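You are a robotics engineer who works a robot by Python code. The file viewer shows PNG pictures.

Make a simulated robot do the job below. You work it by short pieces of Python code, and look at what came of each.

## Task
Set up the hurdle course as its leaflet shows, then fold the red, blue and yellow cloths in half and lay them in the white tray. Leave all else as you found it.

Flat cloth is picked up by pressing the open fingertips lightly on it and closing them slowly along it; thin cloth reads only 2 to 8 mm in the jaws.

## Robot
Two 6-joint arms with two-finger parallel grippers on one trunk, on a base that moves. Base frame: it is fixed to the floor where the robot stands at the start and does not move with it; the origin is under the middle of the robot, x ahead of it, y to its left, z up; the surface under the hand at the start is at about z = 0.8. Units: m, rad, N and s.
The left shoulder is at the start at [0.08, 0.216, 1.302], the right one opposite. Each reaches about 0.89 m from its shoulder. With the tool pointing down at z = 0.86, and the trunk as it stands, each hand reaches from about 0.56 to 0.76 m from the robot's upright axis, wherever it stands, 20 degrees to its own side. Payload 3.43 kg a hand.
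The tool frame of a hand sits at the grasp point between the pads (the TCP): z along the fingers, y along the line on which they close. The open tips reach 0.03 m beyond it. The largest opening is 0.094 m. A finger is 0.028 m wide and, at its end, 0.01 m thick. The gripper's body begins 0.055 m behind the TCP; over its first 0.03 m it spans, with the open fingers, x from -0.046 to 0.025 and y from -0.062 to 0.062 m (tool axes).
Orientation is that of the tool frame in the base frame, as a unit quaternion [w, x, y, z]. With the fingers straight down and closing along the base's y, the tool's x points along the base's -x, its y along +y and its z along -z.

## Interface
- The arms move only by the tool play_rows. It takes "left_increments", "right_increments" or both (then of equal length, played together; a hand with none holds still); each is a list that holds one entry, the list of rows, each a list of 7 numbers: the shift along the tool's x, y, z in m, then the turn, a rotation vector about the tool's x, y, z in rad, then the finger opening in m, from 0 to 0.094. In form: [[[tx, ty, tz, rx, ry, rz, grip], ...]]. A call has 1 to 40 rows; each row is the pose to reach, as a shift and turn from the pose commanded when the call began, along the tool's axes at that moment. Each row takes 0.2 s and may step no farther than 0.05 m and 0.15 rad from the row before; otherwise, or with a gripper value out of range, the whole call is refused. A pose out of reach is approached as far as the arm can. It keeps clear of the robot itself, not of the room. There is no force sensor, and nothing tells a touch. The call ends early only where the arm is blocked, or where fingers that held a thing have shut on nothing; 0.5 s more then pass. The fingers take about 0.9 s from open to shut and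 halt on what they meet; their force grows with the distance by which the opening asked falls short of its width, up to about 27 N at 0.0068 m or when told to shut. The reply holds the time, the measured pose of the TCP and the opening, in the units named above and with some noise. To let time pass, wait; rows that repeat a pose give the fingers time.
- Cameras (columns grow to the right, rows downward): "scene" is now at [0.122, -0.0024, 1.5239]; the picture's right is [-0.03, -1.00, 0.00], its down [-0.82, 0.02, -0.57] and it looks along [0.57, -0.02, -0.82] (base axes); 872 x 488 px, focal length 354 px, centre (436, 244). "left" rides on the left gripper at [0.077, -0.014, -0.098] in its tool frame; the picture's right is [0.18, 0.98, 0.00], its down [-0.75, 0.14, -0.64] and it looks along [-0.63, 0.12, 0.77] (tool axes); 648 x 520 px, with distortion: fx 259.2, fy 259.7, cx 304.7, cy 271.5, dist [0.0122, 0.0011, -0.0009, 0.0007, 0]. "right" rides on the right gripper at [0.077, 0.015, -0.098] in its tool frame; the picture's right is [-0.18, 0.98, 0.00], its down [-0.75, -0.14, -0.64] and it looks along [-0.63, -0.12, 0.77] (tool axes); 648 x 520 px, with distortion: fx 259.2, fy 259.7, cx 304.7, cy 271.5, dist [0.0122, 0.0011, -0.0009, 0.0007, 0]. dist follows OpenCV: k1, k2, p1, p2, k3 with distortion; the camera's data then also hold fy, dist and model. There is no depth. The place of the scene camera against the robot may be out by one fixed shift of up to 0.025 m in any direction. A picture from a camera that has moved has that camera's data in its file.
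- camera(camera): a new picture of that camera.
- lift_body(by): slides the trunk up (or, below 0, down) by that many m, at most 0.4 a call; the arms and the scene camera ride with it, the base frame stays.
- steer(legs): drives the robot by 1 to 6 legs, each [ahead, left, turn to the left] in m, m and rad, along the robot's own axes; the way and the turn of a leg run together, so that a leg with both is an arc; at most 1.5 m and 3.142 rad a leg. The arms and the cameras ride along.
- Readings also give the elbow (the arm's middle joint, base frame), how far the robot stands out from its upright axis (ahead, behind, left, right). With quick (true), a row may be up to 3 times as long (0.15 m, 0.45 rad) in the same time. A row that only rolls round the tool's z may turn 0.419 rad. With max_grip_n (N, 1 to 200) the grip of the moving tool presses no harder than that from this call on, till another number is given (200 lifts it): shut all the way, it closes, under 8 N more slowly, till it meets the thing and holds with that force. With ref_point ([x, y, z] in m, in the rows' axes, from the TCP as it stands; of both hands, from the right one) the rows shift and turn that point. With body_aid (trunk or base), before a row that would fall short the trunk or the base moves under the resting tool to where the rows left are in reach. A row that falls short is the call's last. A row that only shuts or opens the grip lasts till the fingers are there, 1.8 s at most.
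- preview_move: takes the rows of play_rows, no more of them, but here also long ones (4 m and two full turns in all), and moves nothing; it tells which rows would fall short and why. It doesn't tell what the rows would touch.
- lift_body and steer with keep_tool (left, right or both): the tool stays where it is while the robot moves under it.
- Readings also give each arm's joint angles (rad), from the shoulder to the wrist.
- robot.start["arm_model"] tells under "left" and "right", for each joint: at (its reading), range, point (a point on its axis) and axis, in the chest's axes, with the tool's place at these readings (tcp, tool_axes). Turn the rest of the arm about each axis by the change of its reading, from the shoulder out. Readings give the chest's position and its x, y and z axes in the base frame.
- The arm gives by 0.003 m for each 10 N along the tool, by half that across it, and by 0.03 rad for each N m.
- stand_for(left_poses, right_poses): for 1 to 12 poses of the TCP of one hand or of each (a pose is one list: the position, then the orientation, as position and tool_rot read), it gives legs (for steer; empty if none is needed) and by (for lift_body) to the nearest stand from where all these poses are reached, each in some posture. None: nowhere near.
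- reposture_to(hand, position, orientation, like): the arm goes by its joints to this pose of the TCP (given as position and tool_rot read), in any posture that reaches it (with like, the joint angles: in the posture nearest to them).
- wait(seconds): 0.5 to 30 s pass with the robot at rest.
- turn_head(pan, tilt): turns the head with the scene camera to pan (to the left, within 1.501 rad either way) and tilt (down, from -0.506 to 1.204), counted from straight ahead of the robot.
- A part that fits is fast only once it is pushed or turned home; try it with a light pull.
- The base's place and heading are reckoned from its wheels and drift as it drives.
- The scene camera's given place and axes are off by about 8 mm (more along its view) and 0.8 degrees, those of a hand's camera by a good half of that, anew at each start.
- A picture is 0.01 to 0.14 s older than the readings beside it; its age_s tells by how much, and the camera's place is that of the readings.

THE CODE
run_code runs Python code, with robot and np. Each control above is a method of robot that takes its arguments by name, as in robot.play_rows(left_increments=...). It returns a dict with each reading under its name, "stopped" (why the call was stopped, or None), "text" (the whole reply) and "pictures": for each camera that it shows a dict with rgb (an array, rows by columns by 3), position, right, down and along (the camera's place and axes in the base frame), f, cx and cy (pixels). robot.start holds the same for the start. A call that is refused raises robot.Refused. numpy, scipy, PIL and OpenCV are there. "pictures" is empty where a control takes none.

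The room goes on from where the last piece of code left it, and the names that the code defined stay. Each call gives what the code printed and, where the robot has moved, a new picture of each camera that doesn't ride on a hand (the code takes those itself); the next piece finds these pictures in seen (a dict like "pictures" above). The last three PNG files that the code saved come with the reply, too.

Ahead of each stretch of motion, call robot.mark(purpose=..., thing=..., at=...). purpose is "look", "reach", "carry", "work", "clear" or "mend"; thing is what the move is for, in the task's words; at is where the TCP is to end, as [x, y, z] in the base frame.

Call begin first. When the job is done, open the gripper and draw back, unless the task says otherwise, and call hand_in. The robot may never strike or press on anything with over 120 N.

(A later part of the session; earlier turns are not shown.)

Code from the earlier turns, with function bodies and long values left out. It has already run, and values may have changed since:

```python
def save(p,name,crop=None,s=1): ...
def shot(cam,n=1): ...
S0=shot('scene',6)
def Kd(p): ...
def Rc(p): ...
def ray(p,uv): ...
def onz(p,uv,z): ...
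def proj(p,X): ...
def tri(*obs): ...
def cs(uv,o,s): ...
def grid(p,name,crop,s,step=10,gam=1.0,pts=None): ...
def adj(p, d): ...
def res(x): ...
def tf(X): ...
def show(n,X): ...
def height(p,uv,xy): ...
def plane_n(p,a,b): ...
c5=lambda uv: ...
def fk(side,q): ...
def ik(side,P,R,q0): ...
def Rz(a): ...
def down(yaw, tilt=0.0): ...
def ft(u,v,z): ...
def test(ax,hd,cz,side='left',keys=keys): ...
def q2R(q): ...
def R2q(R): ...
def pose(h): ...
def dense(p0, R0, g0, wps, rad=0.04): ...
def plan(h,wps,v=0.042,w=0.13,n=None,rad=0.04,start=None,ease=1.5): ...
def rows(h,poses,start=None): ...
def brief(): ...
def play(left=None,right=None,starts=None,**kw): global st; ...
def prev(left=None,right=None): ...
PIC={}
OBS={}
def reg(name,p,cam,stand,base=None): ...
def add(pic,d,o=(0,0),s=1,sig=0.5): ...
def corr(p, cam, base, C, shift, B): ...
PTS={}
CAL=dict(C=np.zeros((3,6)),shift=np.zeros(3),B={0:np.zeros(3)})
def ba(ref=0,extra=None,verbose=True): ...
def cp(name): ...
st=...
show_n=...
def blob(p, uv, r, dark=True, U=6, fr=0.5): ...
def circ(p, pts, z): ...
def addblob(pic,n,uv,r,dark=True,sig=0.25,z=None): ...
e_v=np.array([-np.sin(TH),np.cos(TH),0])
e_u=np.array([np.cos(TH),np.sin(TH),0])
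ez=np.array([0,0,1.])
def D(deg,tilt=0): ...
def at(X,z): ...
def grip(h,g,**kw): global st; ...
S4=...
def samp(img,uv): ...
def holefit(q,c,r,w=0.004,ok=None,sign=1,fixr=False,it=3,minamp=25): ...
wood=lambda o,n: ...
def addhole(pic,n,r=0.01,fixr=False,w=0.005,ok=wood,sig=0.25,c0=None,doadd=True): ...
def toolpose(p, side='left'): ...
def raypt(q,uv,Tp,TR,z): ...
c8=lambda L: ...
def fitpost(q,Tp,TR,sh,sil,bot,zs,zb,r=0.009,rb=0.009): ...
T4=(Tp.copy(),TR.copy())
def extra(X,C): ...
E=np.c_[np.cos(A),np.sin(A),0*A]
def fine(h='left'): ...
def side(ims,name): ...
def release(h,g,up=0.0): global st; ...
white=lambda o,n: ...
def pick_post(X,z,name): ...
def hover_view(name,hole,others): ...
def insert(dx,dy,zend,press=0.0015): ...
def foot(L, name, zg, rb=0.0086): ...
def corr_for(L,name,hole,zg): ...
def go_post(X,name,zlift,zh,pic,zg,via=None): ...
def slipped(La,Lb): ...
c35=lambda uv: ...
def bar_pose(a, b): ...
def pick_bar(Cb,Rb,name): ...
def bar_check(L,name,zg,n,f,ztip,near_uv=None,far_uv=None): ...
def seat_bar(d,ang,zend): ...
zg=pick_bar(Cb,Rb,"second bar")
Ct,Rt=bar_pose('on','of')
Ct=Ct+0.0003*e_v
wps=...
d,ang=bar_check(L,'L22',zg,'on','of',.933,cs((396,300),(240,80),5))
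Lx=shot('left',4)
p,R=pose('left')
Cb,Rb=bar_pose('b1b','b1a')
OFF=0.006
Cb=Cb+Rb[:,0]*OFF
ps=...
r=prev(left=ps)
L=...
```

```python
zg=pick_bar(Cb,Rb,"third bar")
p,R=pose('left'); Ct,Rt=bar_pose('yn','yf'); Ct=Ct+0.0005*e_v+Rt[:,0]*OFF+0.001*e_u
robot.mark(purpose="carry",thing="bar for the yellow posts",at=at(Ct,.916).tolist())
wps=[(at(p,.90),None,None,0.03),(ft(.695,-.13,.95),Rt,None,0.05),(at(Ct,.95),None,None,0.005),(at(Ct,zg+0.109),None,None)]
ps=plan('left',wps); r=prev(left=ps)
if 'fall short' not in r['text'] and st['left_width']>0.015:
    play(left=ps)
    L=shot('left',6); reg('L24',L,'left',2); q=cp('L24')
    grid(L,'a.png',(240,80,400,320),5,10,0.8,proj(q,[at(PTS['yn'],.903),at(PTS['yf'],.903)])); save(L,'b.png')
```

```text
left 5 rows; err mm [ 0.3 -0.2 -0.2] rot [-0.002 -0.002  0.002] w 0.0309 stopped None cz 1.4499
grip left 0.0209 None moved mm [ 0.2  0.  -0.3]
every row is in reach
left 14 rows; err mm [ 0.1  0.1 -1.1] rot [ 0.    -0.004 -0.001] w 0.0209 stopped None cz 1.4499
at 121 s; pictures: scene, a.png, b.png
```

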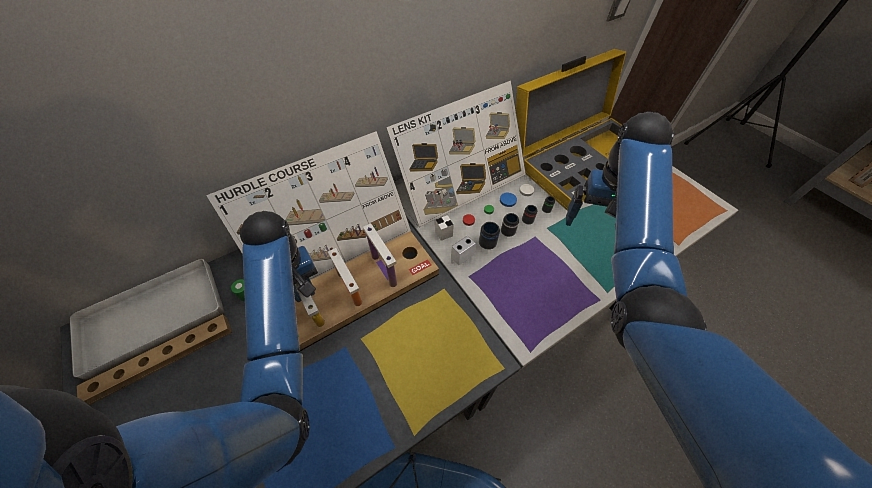

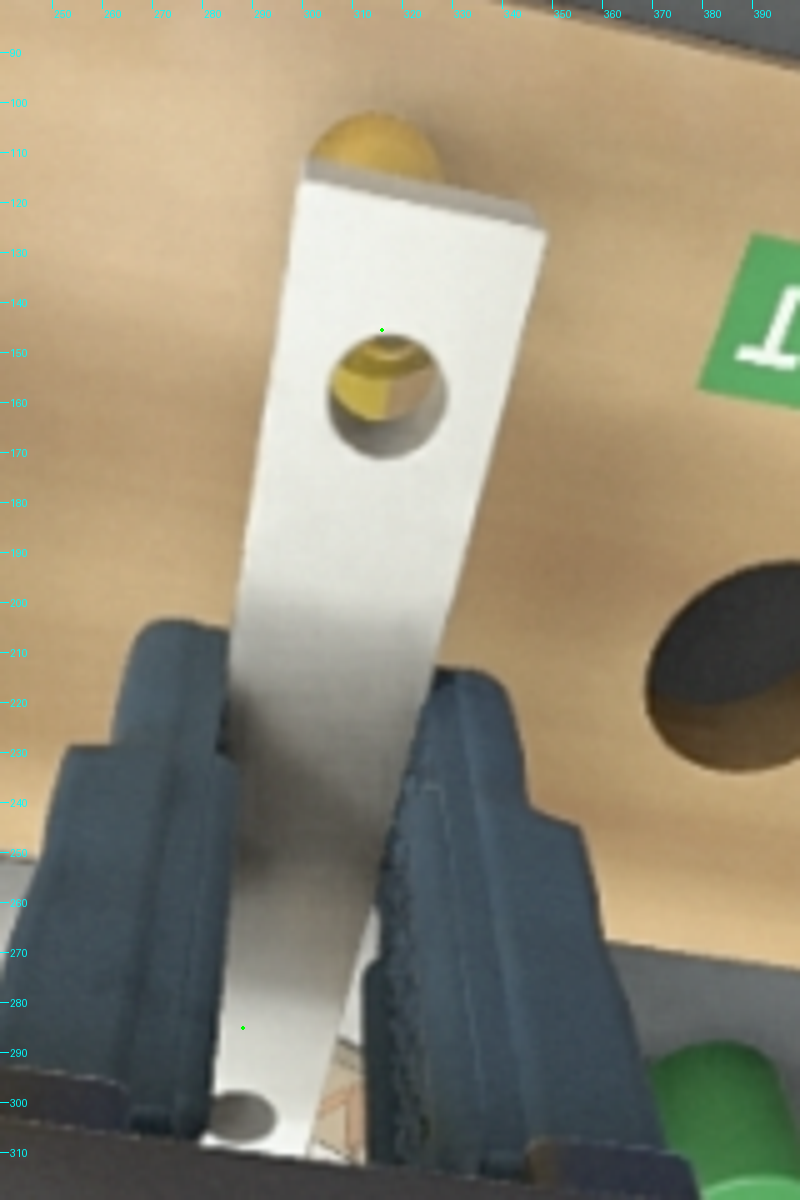

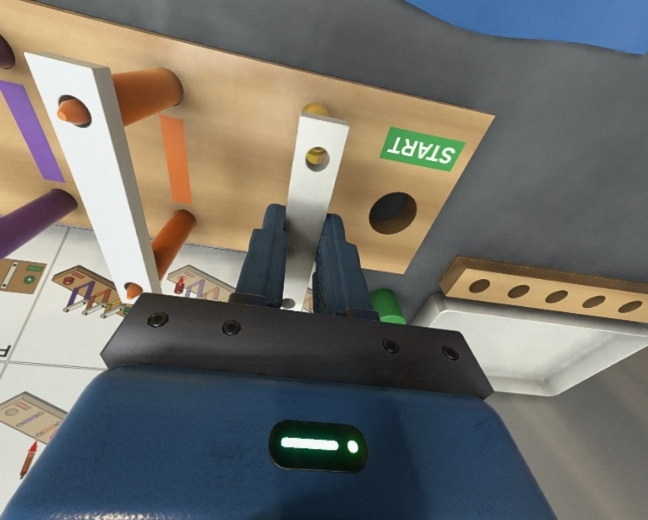

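```python
q=cp('L24'); Tp,TR=toolpose(L); zt=zg-0.8121; out=[]
for uv in [(388,397),(241,1116)]:
    c0=onz(q,cs(uv,(240,80),5),Tp[2]-zt); r_=holefit(q,c0,0.0055,0.002,lambda o,n_:o.min()>110,minamp=20)
    c=c0 if r_ is None else r_[0]; out.append(c); print(TR.T@(c-Tp)*1000,None if r_ is None else r_[1:3])
pins=[at(PTS['yn'],.903),at(PTS['yf'],.903)]
s=onz(q,cs((389,332),(240,80),5),.903); print(tf(s-pins[0])*1000); pins[0]=(pins[0]+s)/2
for a,b in zip(pins,out): print('pin - hole',(tf(a-b)*1000).round(2))
d=(pins[0]+pins[1]-out[0]-out[1])/2; d[2]=0
a=pins[1]-pins[0]; b=out[1]-out[0]; ang=np.arctan2(b[0]*a[1]-b[1]*a[0],a[:2]@b[:2]); print(tf(d)*1000,ang)
addhole('L24','start',0.021)
if np.linalg.norm(d)<0.005 and abs(ang)<0.03:
    seat_bar(d,ang*0.7,zg+0.082)
    Lx=shot('left',4); side([grid(L,None,(240,80,400,320),3,10,0.8),grid(Lx,None,(240,80,400,320),3,10,0.8)],'a.png')
```

```text
[42.756  -0.8026 20.2643] (np.float64(0.00558178911303272), 90)
[-57.4127  -0.5209  20.5835] (np.float64(0.005462148262379397), 56)
[0.0224 0.767  0.    ]
pin - hole [ -1.49   0.14 -16.71]
pin - hole [ -1.68  -0.38 -16.71]
[-1.5871 -0.124   0.    ] -0.0051928167881710235
L24 start shift(u,v) mm [0.21 0.44] dia 41.9 inliers 89
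left 5 rows; err mm [ 0.  -0.3  0.9] rot [-0.     0.004  0.004] w 0.0209 stopped None cz 1.4499
z [ 0.7271 -0.0719  0.9154]
at 122 s; pictures: scene, a.png
```

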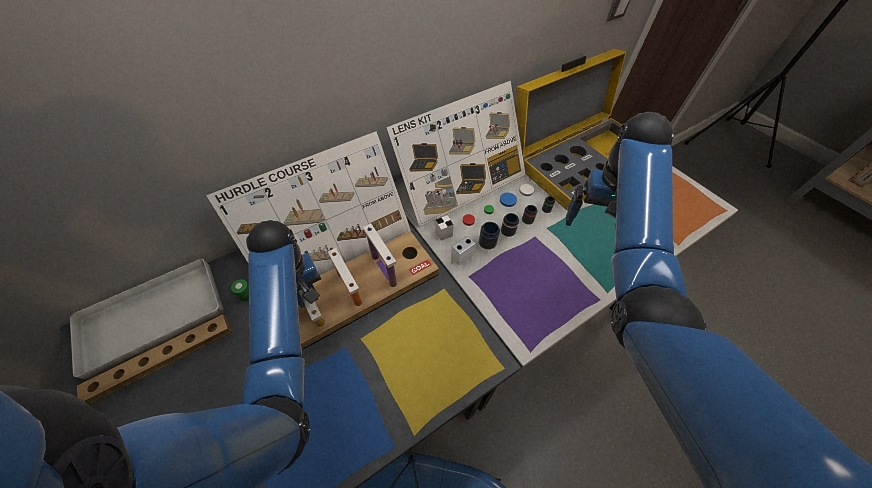

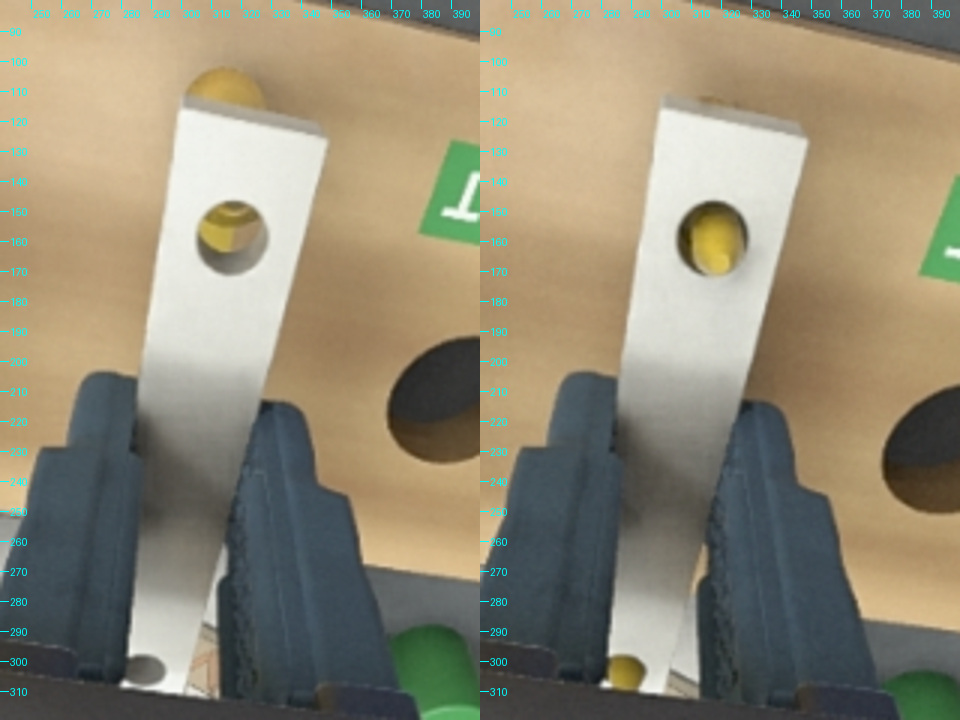

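```python
q=cp('L24'); Tp,TR=toolpose(PIC['L24']['p'])
def onx(uv,x):
    o,v=ray(q,uv); o=TR.T@(o-Tp); v=TR.T@v; return o+v*(x-o[0])/v[0]
for nm,uv in dict(railL=(101,354),railR=(494,392),railLt=(141,293),railRt=(459,331),blueL1=(100,372),blueL2=(60,420),blueL3=(0,520),blueR1=(495,410),blueR2=(555,518)).items():
    print(nm,onx(uv,0.025).round(3),onx(uv,0.015).round(3))
reg('S4',S4,'scene',2); qs=cp('S4'); Tp4,TR4=T4
for uv in [(552,215),(585,210),(630,310),(590,337),(610,410),(590,355),(160,400),(180,445)]:
    o,v=ray(qs,cs(uv,(200,200),6)); o=TR4.T@(o-Tp4); v=TR4.T@v
    print(uv,[(o+v*(y-o[1])/v[1]).round(3) for y in(-0.02,0,0.02)])
show('leaflet corner',onz(cp('L4'),cs((902,210),(130,0),3.5),0.80))
show('leaflet corner',onz(cp('L15'),cs((488,975),(150,0),3.5),0.80))
q2=cp('S2'); o,v=ray(q2,(207.5,194.5)); X=o+v*((-0.139-tf(o)[1])/tf(v)[1]); show('leaflet top left',X)
for n in ['red','green']: show(n,PTS[n])
f=holefit(cp('L13'),PTS['red'],0.02,0.004,sign=-1,minamp=3); print(f[:3])
Sx=shot('scene',6); grid(Sx,'a.png',(220,190,380,340),7,10,0.7); grid(S0,'b.png',(480,80,580,215),8,10,0.6)
```

```text
railL [ 0.025 -0.046 -0.077] [ 0.015 -0.052 -0.071]
railR [ 0.025  0.044 -0.077] [ 0.015  0.055 -0.071]
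railLt [ 0.025 -0.046 -0.059] [ 0.015 -0.052 -0.05 ]
railRt [ 0.025  0.044 -0.058] [ 0.015  0.054 -0.05 ]
blueL1 [ 0.025 -0.044 -0.08 ] [ 0.015 -0.05  -0.076]
blueL2 [ 0.025 -0.045 -0.089] [ 0.015 -0.051 -0.086]
blueL3 [ 0.025 -0.044 -0.101] [ 0.015 -0.05  -0.1  ]
blueR1 [ 0.025  0.042 -0.081] [ 0.015  0.052 -0.076]
blueR2 [ 0.025  0.042 -0.099] [ 0.015  0.052 -0.097]
(552, 215) [array([-0.037, -0.02 , -0.133]), array([-0.036,  0.   , -0.111]), array([-0.036,  0.02 , -0.089])]
(585, 210) [array([-0.047, -0.02 , -0.129]), array([-0.047,  0.   , -0.107]), array([-0.047,  0.02 , -0.084])]
(630, 310) [array([-0.045, -0.02 , -0.071]), array([-0.045,  0.   , -0.046]), array([-0.044,  0.02 , -0.022])]
(590, 337) [array([-0.028, -0.02 , -0.066]), array([-0.028,  0.   , -0.042]), array([-0.027,  0.02 , -0.017])]
(610, 410) [array([-0.022, -0.02 , -0.022]), array([-0.021,  0.   ,  0.004]), array([-0.02 ,  0.02 ,  0.031])]
(590, 355) [array([-0.025, -0.02 , -0.057]), array([-0.024,  0.   , -0.032]), array([-0.023,  0.02 , -0.007])]
(160, 400) [array([ 0.093, -0.02 , -0.128]), array([ 0.098,  0.   , -0.106]), array([ 0.104,  0.02 , -0.083])]
(180, 445) [array([ 0.097, -0.02 , -0.104]), array([ 0.103,  0.   , -0.081]), array([ 0.109,  0.02 , -0.058])]
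leaflet corner [0.806  0.0322 0.8   ]  table frame [ 0.7948 -0.1377  0.8   ]
leaflet corner [0.8071 0.0275 0.8   ]  table frame [ 0.7949 -0.1425  0.8   ]
leaflet top left [0.9563 0.0631 1.0607]  table frame [ 0.9482 -0.139   1.0607]
red [0.6216 0.4221 0.8482]  table frame [0.6963 0.2822 0.8482]
green [0.8477 0.0933 0.8481]  table frame [ 0.8484 -0.0867  0.8481]
(array([0.6217, 0.4225, 0.8482]), np.float64(0.018562634837330026), 75)
at 122 s; pictures: a.png, b.png
```

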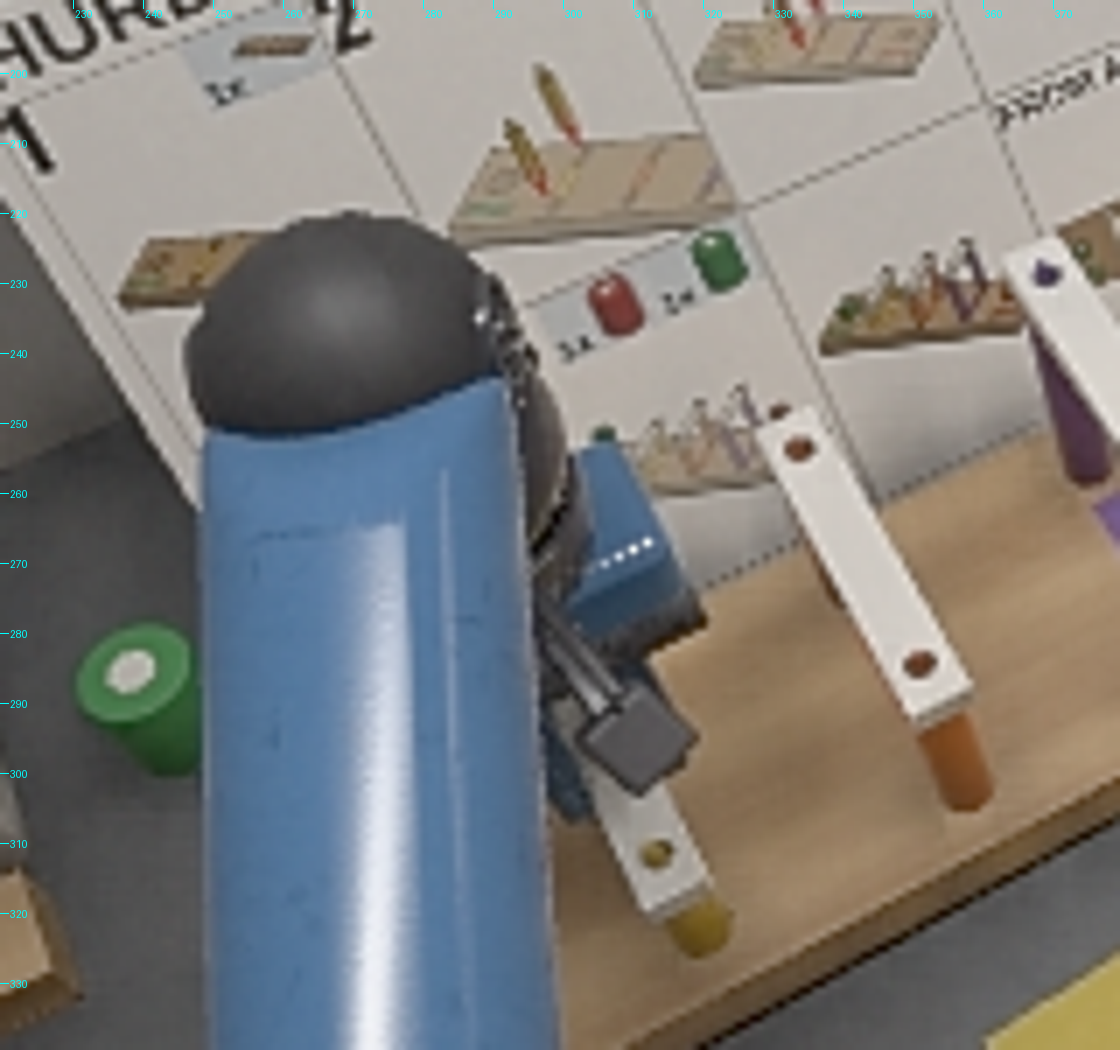

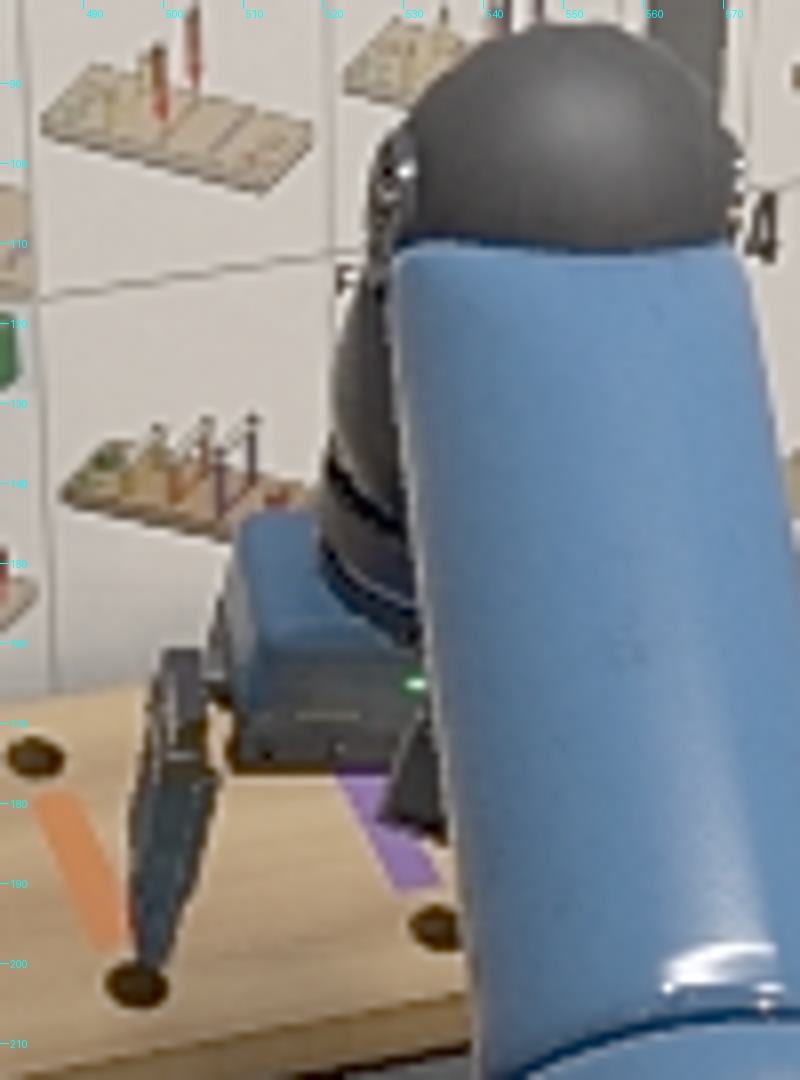

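```python
p,R=pose('left')
robot.mark(purpose="clear",thing="bar on the yellow posts",at=at(p,.95).tolist())
release('left',0.036)
p,R=pose('left'); G=PTS['green']
robot.mark(purpose="reach",thing="green marker",at=at(G,.863).tolist())
ps=plan('left',[(at(p,.95),None,None,0.012),(ft(.74,-.085,.945),D(-70),0.058,0.04),(at(G,.925),D(-90),None,0.015),(at(G,.902),None,None)])
r=prev(left=ps)
if 'fall short' not in r['text']:
    play(left=ps)
    L=shot('left',5); reg('L25',L,'left',2)
    grid(L,'a.png',(150,0,500,330),3,20,0.8,proj(cp('L25'),[G]))
    grid(shot('scene',6),'c.png',(180,190,440,360),4,20,0.8)
```

```text
release 0.0358 None moved mm [ 0.2 -0.1 -1.6]
every row is in reach
left 15 rows; err mm [0.4 0.2 0.8] rot [ 0.003 -0.005 -0.   ] w 0.0589 stopped None cz 1.4498
at 127 s; pictures: scene, a.png, c.png
```

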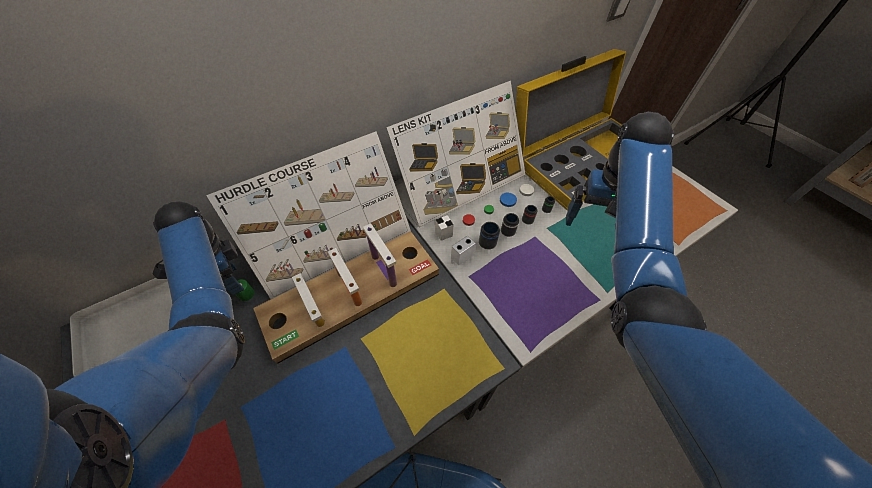

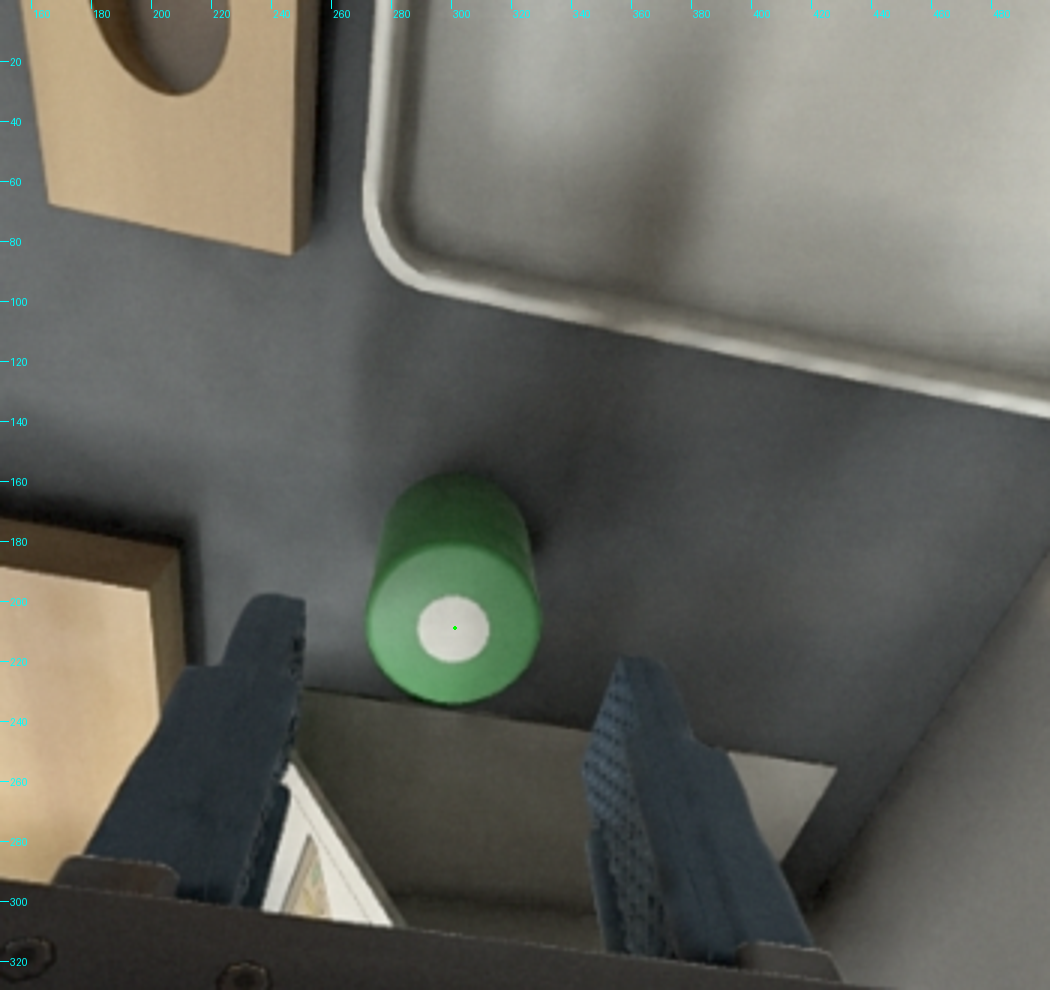

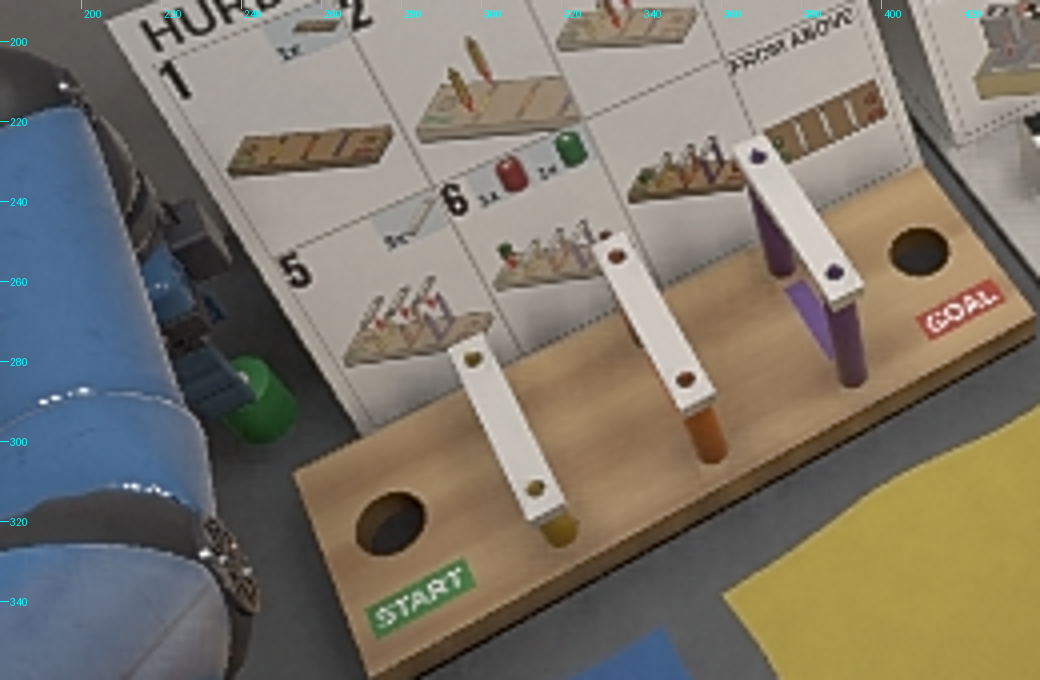

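```python
addblob('L25','green',cs((453,629),(150,0),3),18,False)
ba(ref=2,extra=extra,verbose=False); print(CAL['C'][2])
for n in ['red','green','start','goal']: show(n,PTS[n])
G=PTS['green']
robot.mark(purpose="reach",thing="green marker",at=at(G,.863).tolist())
play(left=plan('left',[(at(G,.863),D(-90),None)],v=0.02)); grip('left',0.0); zg=pose('left')[0][2]
p,R=pose('left'); h=PTS['start']
robot.mark(purpose="carry",thing="green marker",at=at(h,zg+.004).tolist())
ps=plan('left',[(at(p,.918),None,None,0.015),(at(h,.918),D(-90),None,0.012),(at(h,zg+0.041),None,None)]); r=prev(left=ps)
def marker_check(name,hole,zg):
    L=shot('left',6); reg(name,L,'left',2); q=cp(name); Tp,TR=toolpose(L); zt=zg-PTS['green'][2]
    c0=Tp+TR@np.array([0,0,zt]); b=blob(L,proj(q,c0)[0],22,False); c,rad,rms=circ(q,b[2],c0[2])
    print('marker in tool',(TR.T@(c-Tp)*1000).round(2),'dia',round(rad*2000,2),'rms',round(rms*1000,2))
    f=addhole(name,hole,0.021,fixr=True,w=0.003,doadd=False)
    B=c+TR[:,2]*0.048; hh=PTS[hole] if f is None or f[2]<20 else f[0]
    d=hh-B; print('hole - foot',(tf(d)*1000).round(2),'tool z',TR[:,2]); d[2]=0
    grid(L,'a.png',(240,150,370,310),6,10,0.7,proj(q,PTS[hole]+0.021*E))
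    return L,TR.T@d
if 'fall short' not in r['text'] and st['left_width']>0.03:
    play(left=ps); L,d=marker_check('L26','start',zg)
```

```text
L25 green uv [300.4 209.6] moved [-0.3  0.3] dia mm 16.1 rms 0.07
[ 0.0017  0.0043 -0.0096 -0.0034  0.0019  0.0018]
red [0.6215 0.4223 0.8496]  table frame [0.6962 0.2825 0.8496]
green [0.847  0.0929 0.8497]  table frame [ 0.8477 -0.0869  0.8497]
start [0.7248 0.0148 0.8357]  table frame [ 0.7118 -0.1376  0.8357]
goal [ 0.8044 -0.3463  0.8357]  table frame [ 0.7138 -0.5074  0.8357]
left 4 rows; err mm [ 0.5 -0.1  0.6] rot [-0.004  0.001 -0.   ] w 0.0589 stopped None cz 1.4498
grip left 0.0386 None moved mm [-0.1  0.3 -1.2]
every row is in reach
left 7 rows; err mm [-0.2 -0.3  0.9] rot [-0.001 -0.002 -0.   ] w 0.0386 stopped None cz 1.4498
marker in tool [-0.42 -0.86 12.72] dia 16.07 rms 0.06
L26 start shift(u,v) mm [-0.24 -0.06] dia 42.0 inliers 27
hole - foot [ 0.71  0.76 -7.76] tool z [ 0.0041 -0.0011 -1.    ]
at 132 s; pictures: scene, a.png
```

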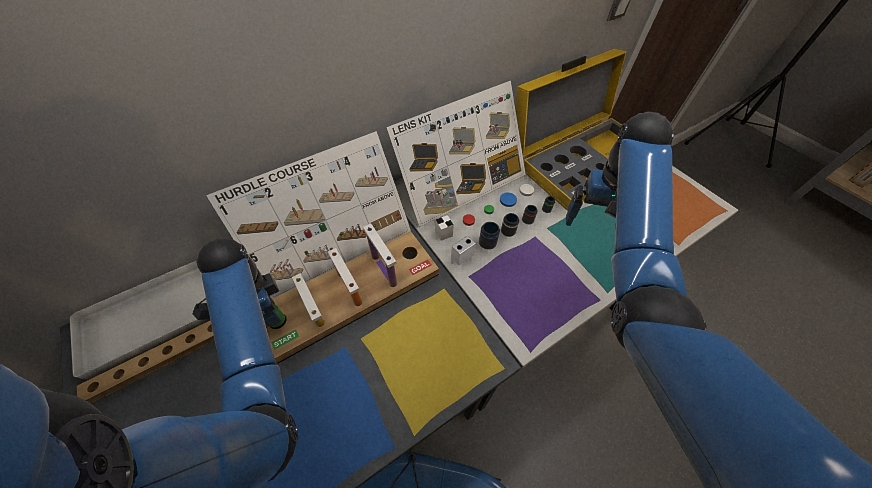

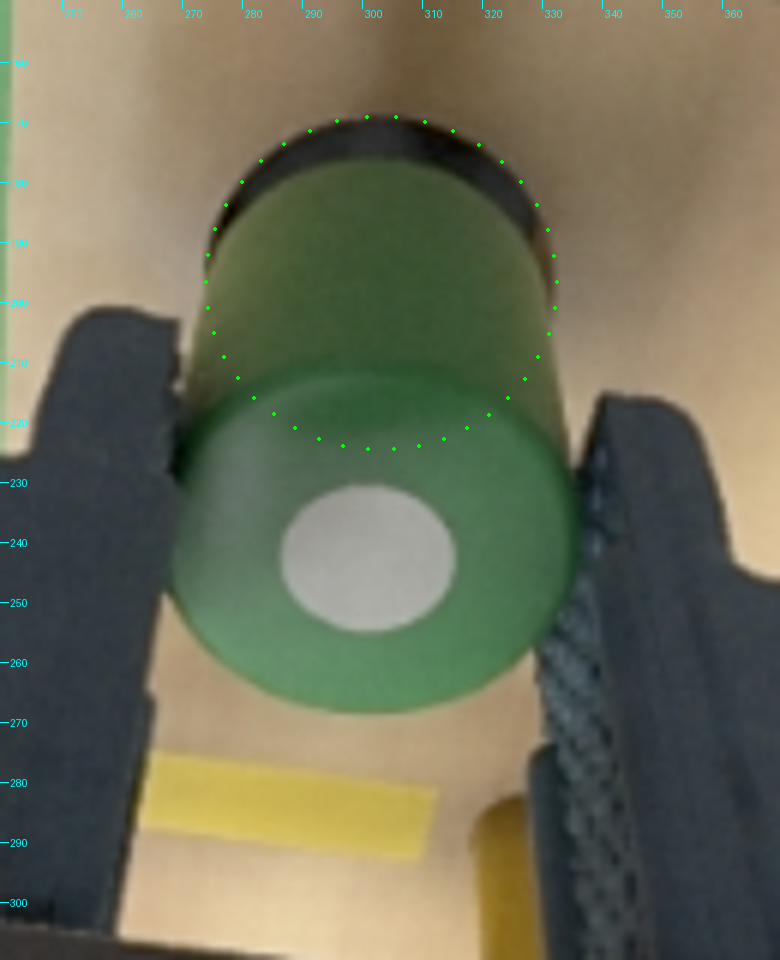

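```python
insert(d[0]*0.7,d[1],zg+0.0045)
Lx=shot('left',4); side([grid(L,None,(240,150,370,310),4,10,0.7),grid(Lx,None,(240,150,370,310),4,10,0.7)],'a.png'); print(zg)
```

```text
left 6 rows; err mm [-0.5  0.   4.9] rot [ 0.    -0.003  0.   ] w 0.0386 stopped None cz 1.45
z [0.7247 0.0152 0.8703]
0.8624
at 134 s; pictures: scene, a.png
```

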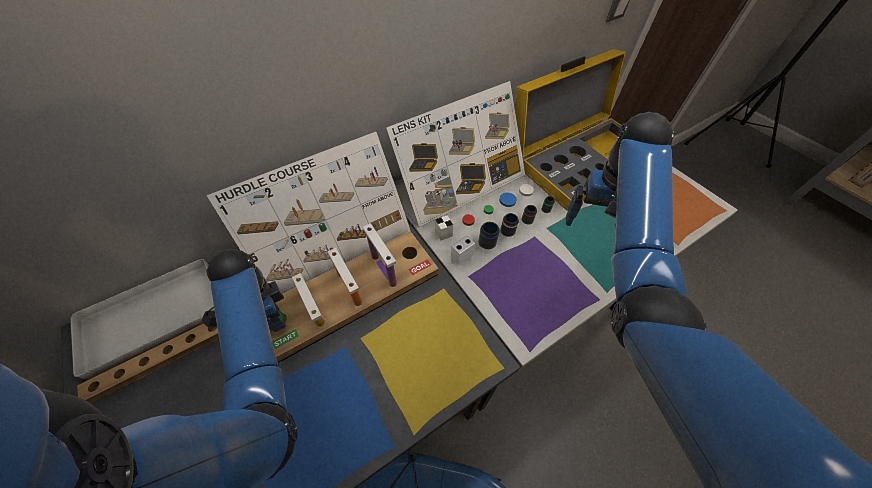

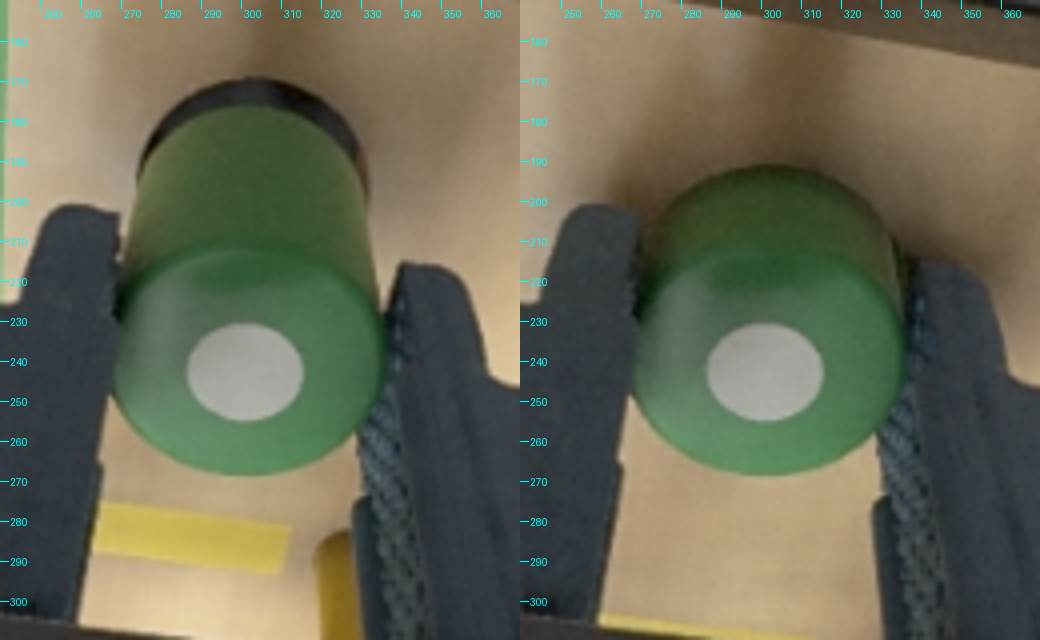

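```python
p,R=pose('left')
robot.mark(purpose="clear",thing="green marker",at=at(p,.92).tolist())
release('left',0.058,up=0.005)
p,R=pose('left'); G=PTS['red']
robot.mark(purpose="reach",thing="red marker",at=at(G,.863).tolist())
ps=plan('left',[(at(p,.92),None,None,0.02),(at(G,.92),D(0),None,0.015),(at(G,.90),None,None)])
r=prev(left=ps)
if 'fall short' not in r['text']:
    play(left=ps)
    L=shot('left',5); reg('L27',L,'left',2)
    grid(L,'a.png',(150,0,500,330),2,20,0.8,proj(cp('L27'),[G]))
    addblob('L27','red',proj(cp('L27'),G)[0],18,False)
    grid(shot('scene',6),'c.png',(180,190,440,380),4,20,0.8)
    p,R=pose('left'); h=PTS['goal']
    for z in (0.905,0.87):
        prev(left=[(ft(.55,-.1,.93),D(0),0.04),(ft(.55,-.51,.92),D(0),0.04),(at(h,z),D(0),0.04)])
```

```text
release 0.0575 None moved mm [0.1 0.1 0. ]
every row is in reach
left 16 rows; err mm [ 0.1 -0.1  0.1] rot [-0.001 -0.006  0.003] w 0.0575 stopped None cz 1.4499
L27 red uv [303.  212.7] moved [0.5 0.5] dia mm 16.0 rms 0.08
left hand would fall short: row 1, 2, 3 (row 1: the arm would meet the robot's body; short by 0.087 m and 0.0 rad; another posture of the arm reaches the last pose; with body_aid the robot looks for a place from which the rows are in reach)
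left hand would fall short: row 1, 2, 3 (row 1: the arm would meet the robot's body; short by 0.087 m and 0.0 rad; the last pose is in reach with the trunk moved by -0.15 m; with body_aid the robot looks for a place from which the rows are in reach)
at 138 s; pictures: scene, a.png, c.png
```

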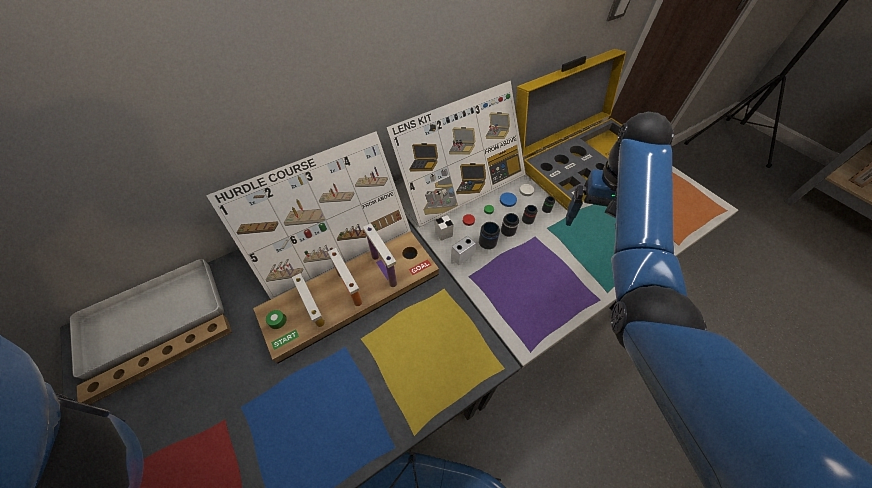

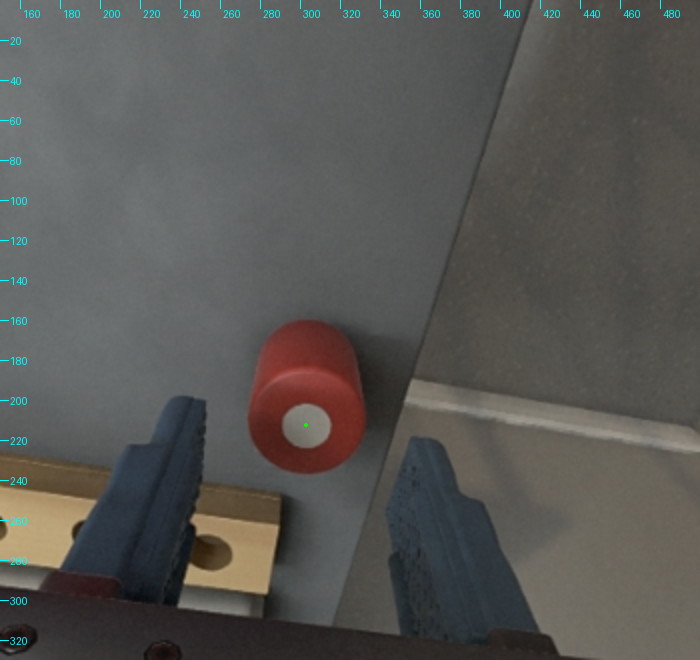

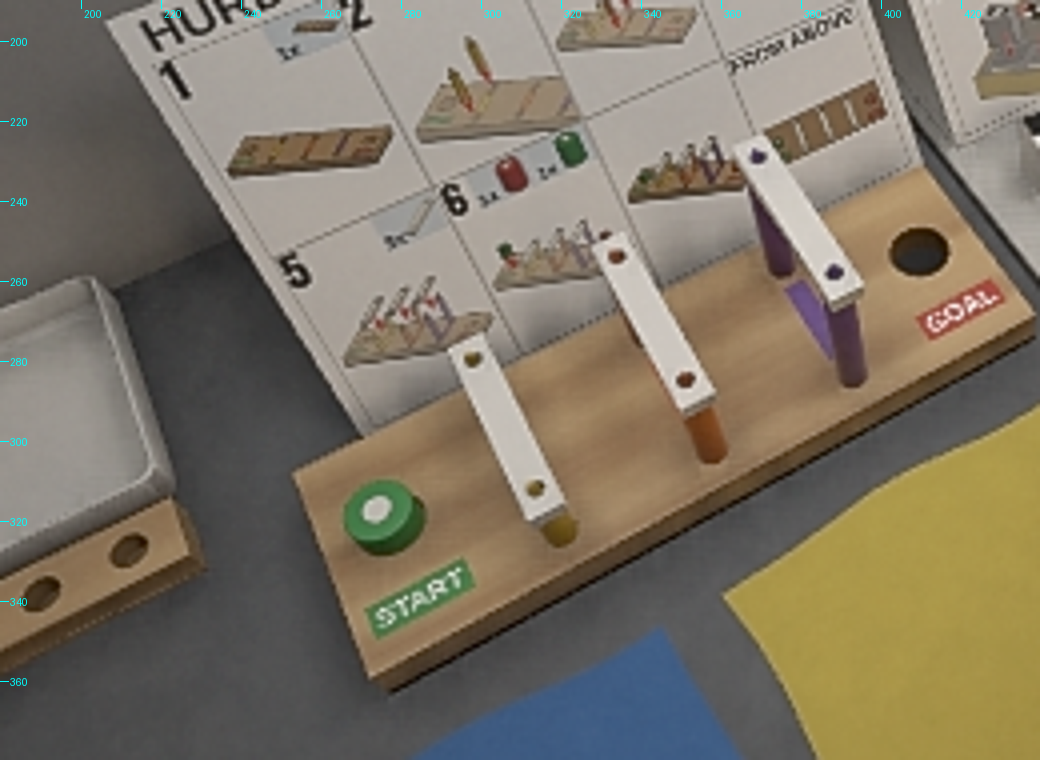

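```python
G=PTS['red']+onz(cp('L27'),OBS['red'][-1][1],PTS['red'][2])*0.5-PTS['red']*0.5; Rm=D(0,10); off=-0.004*e_u; h=PTS['goal']
def carry_red(p,zg): return [(at(p,.93),None,None,0.03),(ft(.735,-.12,.995),Rm,None,0.06),(ft(.74,-.28,1.025),None,None,0.04),(ft(.735,-.38,1.05),None,None,0.03),(at(h+off,1.05)-0.004*e_v,None,None,0.02),(at(h+off,.94)-0.002*e_v,None,None,0.01),(at(h+off,zg+0.041),None,None)]
ps0=plan('left',[(at(G+off,.863),Rm,None)],v=0.02)
ps1=plan('left',carry_red(at(G+off,.863),.863),start=(at(G+off,.863),Rm))
r=prev(left=ps0[-1:]+ps1+[(at(h+off,.868),Rm,0.04)])
if 'fall short' not in r['text']:
    robot.mark(purpose="reach",thing="red marker",at=at(G+off,.863).tolist())
    play(left=ps0); grip('left',0.0); p,R=pose('left'); zg=p[2]; Rg=R.copy()
    robot.mark(purpose="carry",thing="red marker",at=at(h+off,zg+.008).tolist())
    if st['left_width']>0.03:
        play(left=plan('left',carry_red(p,zg)))
        L=shot('left',6); reg('L28',L,'left',2); q=cp('L28'); Tp,TR=toolpose(L)
        c0=Tp-off-ez*(zg-PTS['green'][2]); b=blob(L,proj(q,c0)[0],22,False); c,rad,rms=circ(q,b[2],c0[2])
        print('marker - TCP',(tf(c-Tp)*1000).round(2),'dia',round(rad*2000,2),'rms',round(rms*1000,2))
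        f=addhole('L28','goal',0.021,fixr=True,w=0.003,doadd=False)
        B=c+TR@Rg.T@(-ez*0.048); hh=PTS['goal'] if f is None or f[2]<20 else f[0]
        d=hh-B; print('hole - foot',(tf(d)*1000).round(2)); d[2]=0
        grid(L,'a.png',(240,130,370,310),6,10,0.7,proj(q,PTS['goal']+0.021*E))
```

```text
every row is in reach
left 4 rows; err mm [-0.6 -0.3 -0.2] rot [-0.001  0.007 -0.006] w 0.0575 stopped None cz 1.4499
grip left 0.0386 None moved mm [0.4 0.1 0.7]
left 26 rows; err mm [ 3.1  0.8 -2.6] rot [ 0.005 -0.     0.004] w 0.0386 stopped None cz 1.4499
marker - TCP [  5.84  -0.76 -13.82] dia 16.24 rms 0.11
L28 goal shift(u,v) mm [-0.1   0.08] dia 42.0 inliers 49
hole - foot [-4.49 -0.02 -3.95]
at 147 s; pictures: scene, a.png
```

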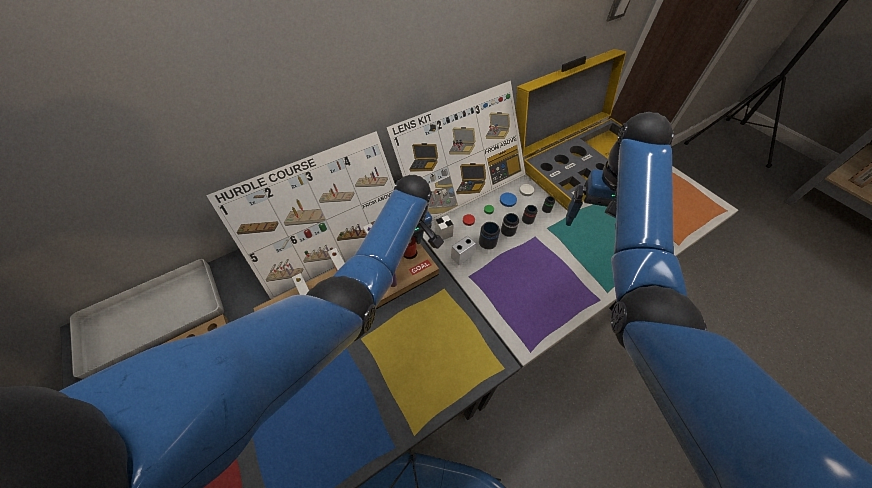

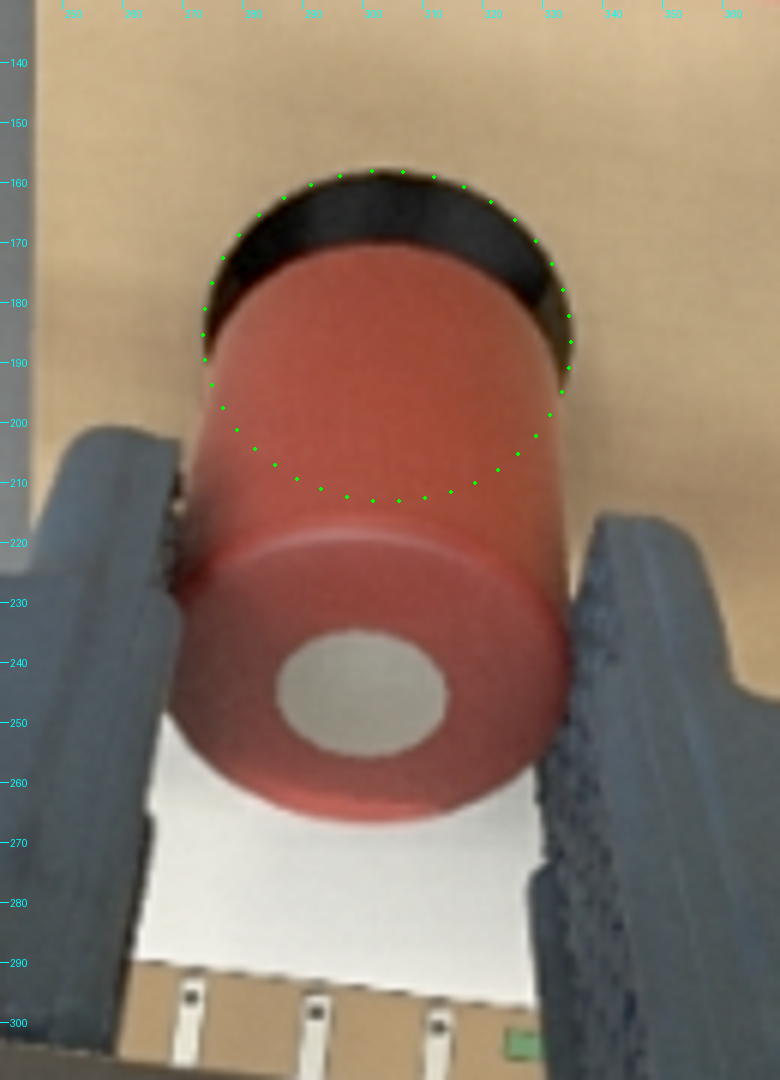

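```python
p,R=pose('left'); t=p+d*0.92+0.0002*e_v; H=p[2]-(zg+0.007)
play(left=[(t-ez*s,R,0.0) for s in [0.0,0.002,0.006,0.014,H-0.006,H]]); print(pose('left')[0],zg)
Lx=shot('left',4); side([grid(L,None,(240,130,370,310),4,10,0.7),grid(Lx,None,(240,130,370,310),4,10,0.7)],'a.png')
```

```text
left 6 rows; err mm [-0.6 -0.1  1.1] rot [ 0.     0.    -0.002] w 0.0386 stopped None cz 1.45
[ 0.7988 -0.3472  0.8716] 0.8635
at 148 s; pictures: scene, a.png
```

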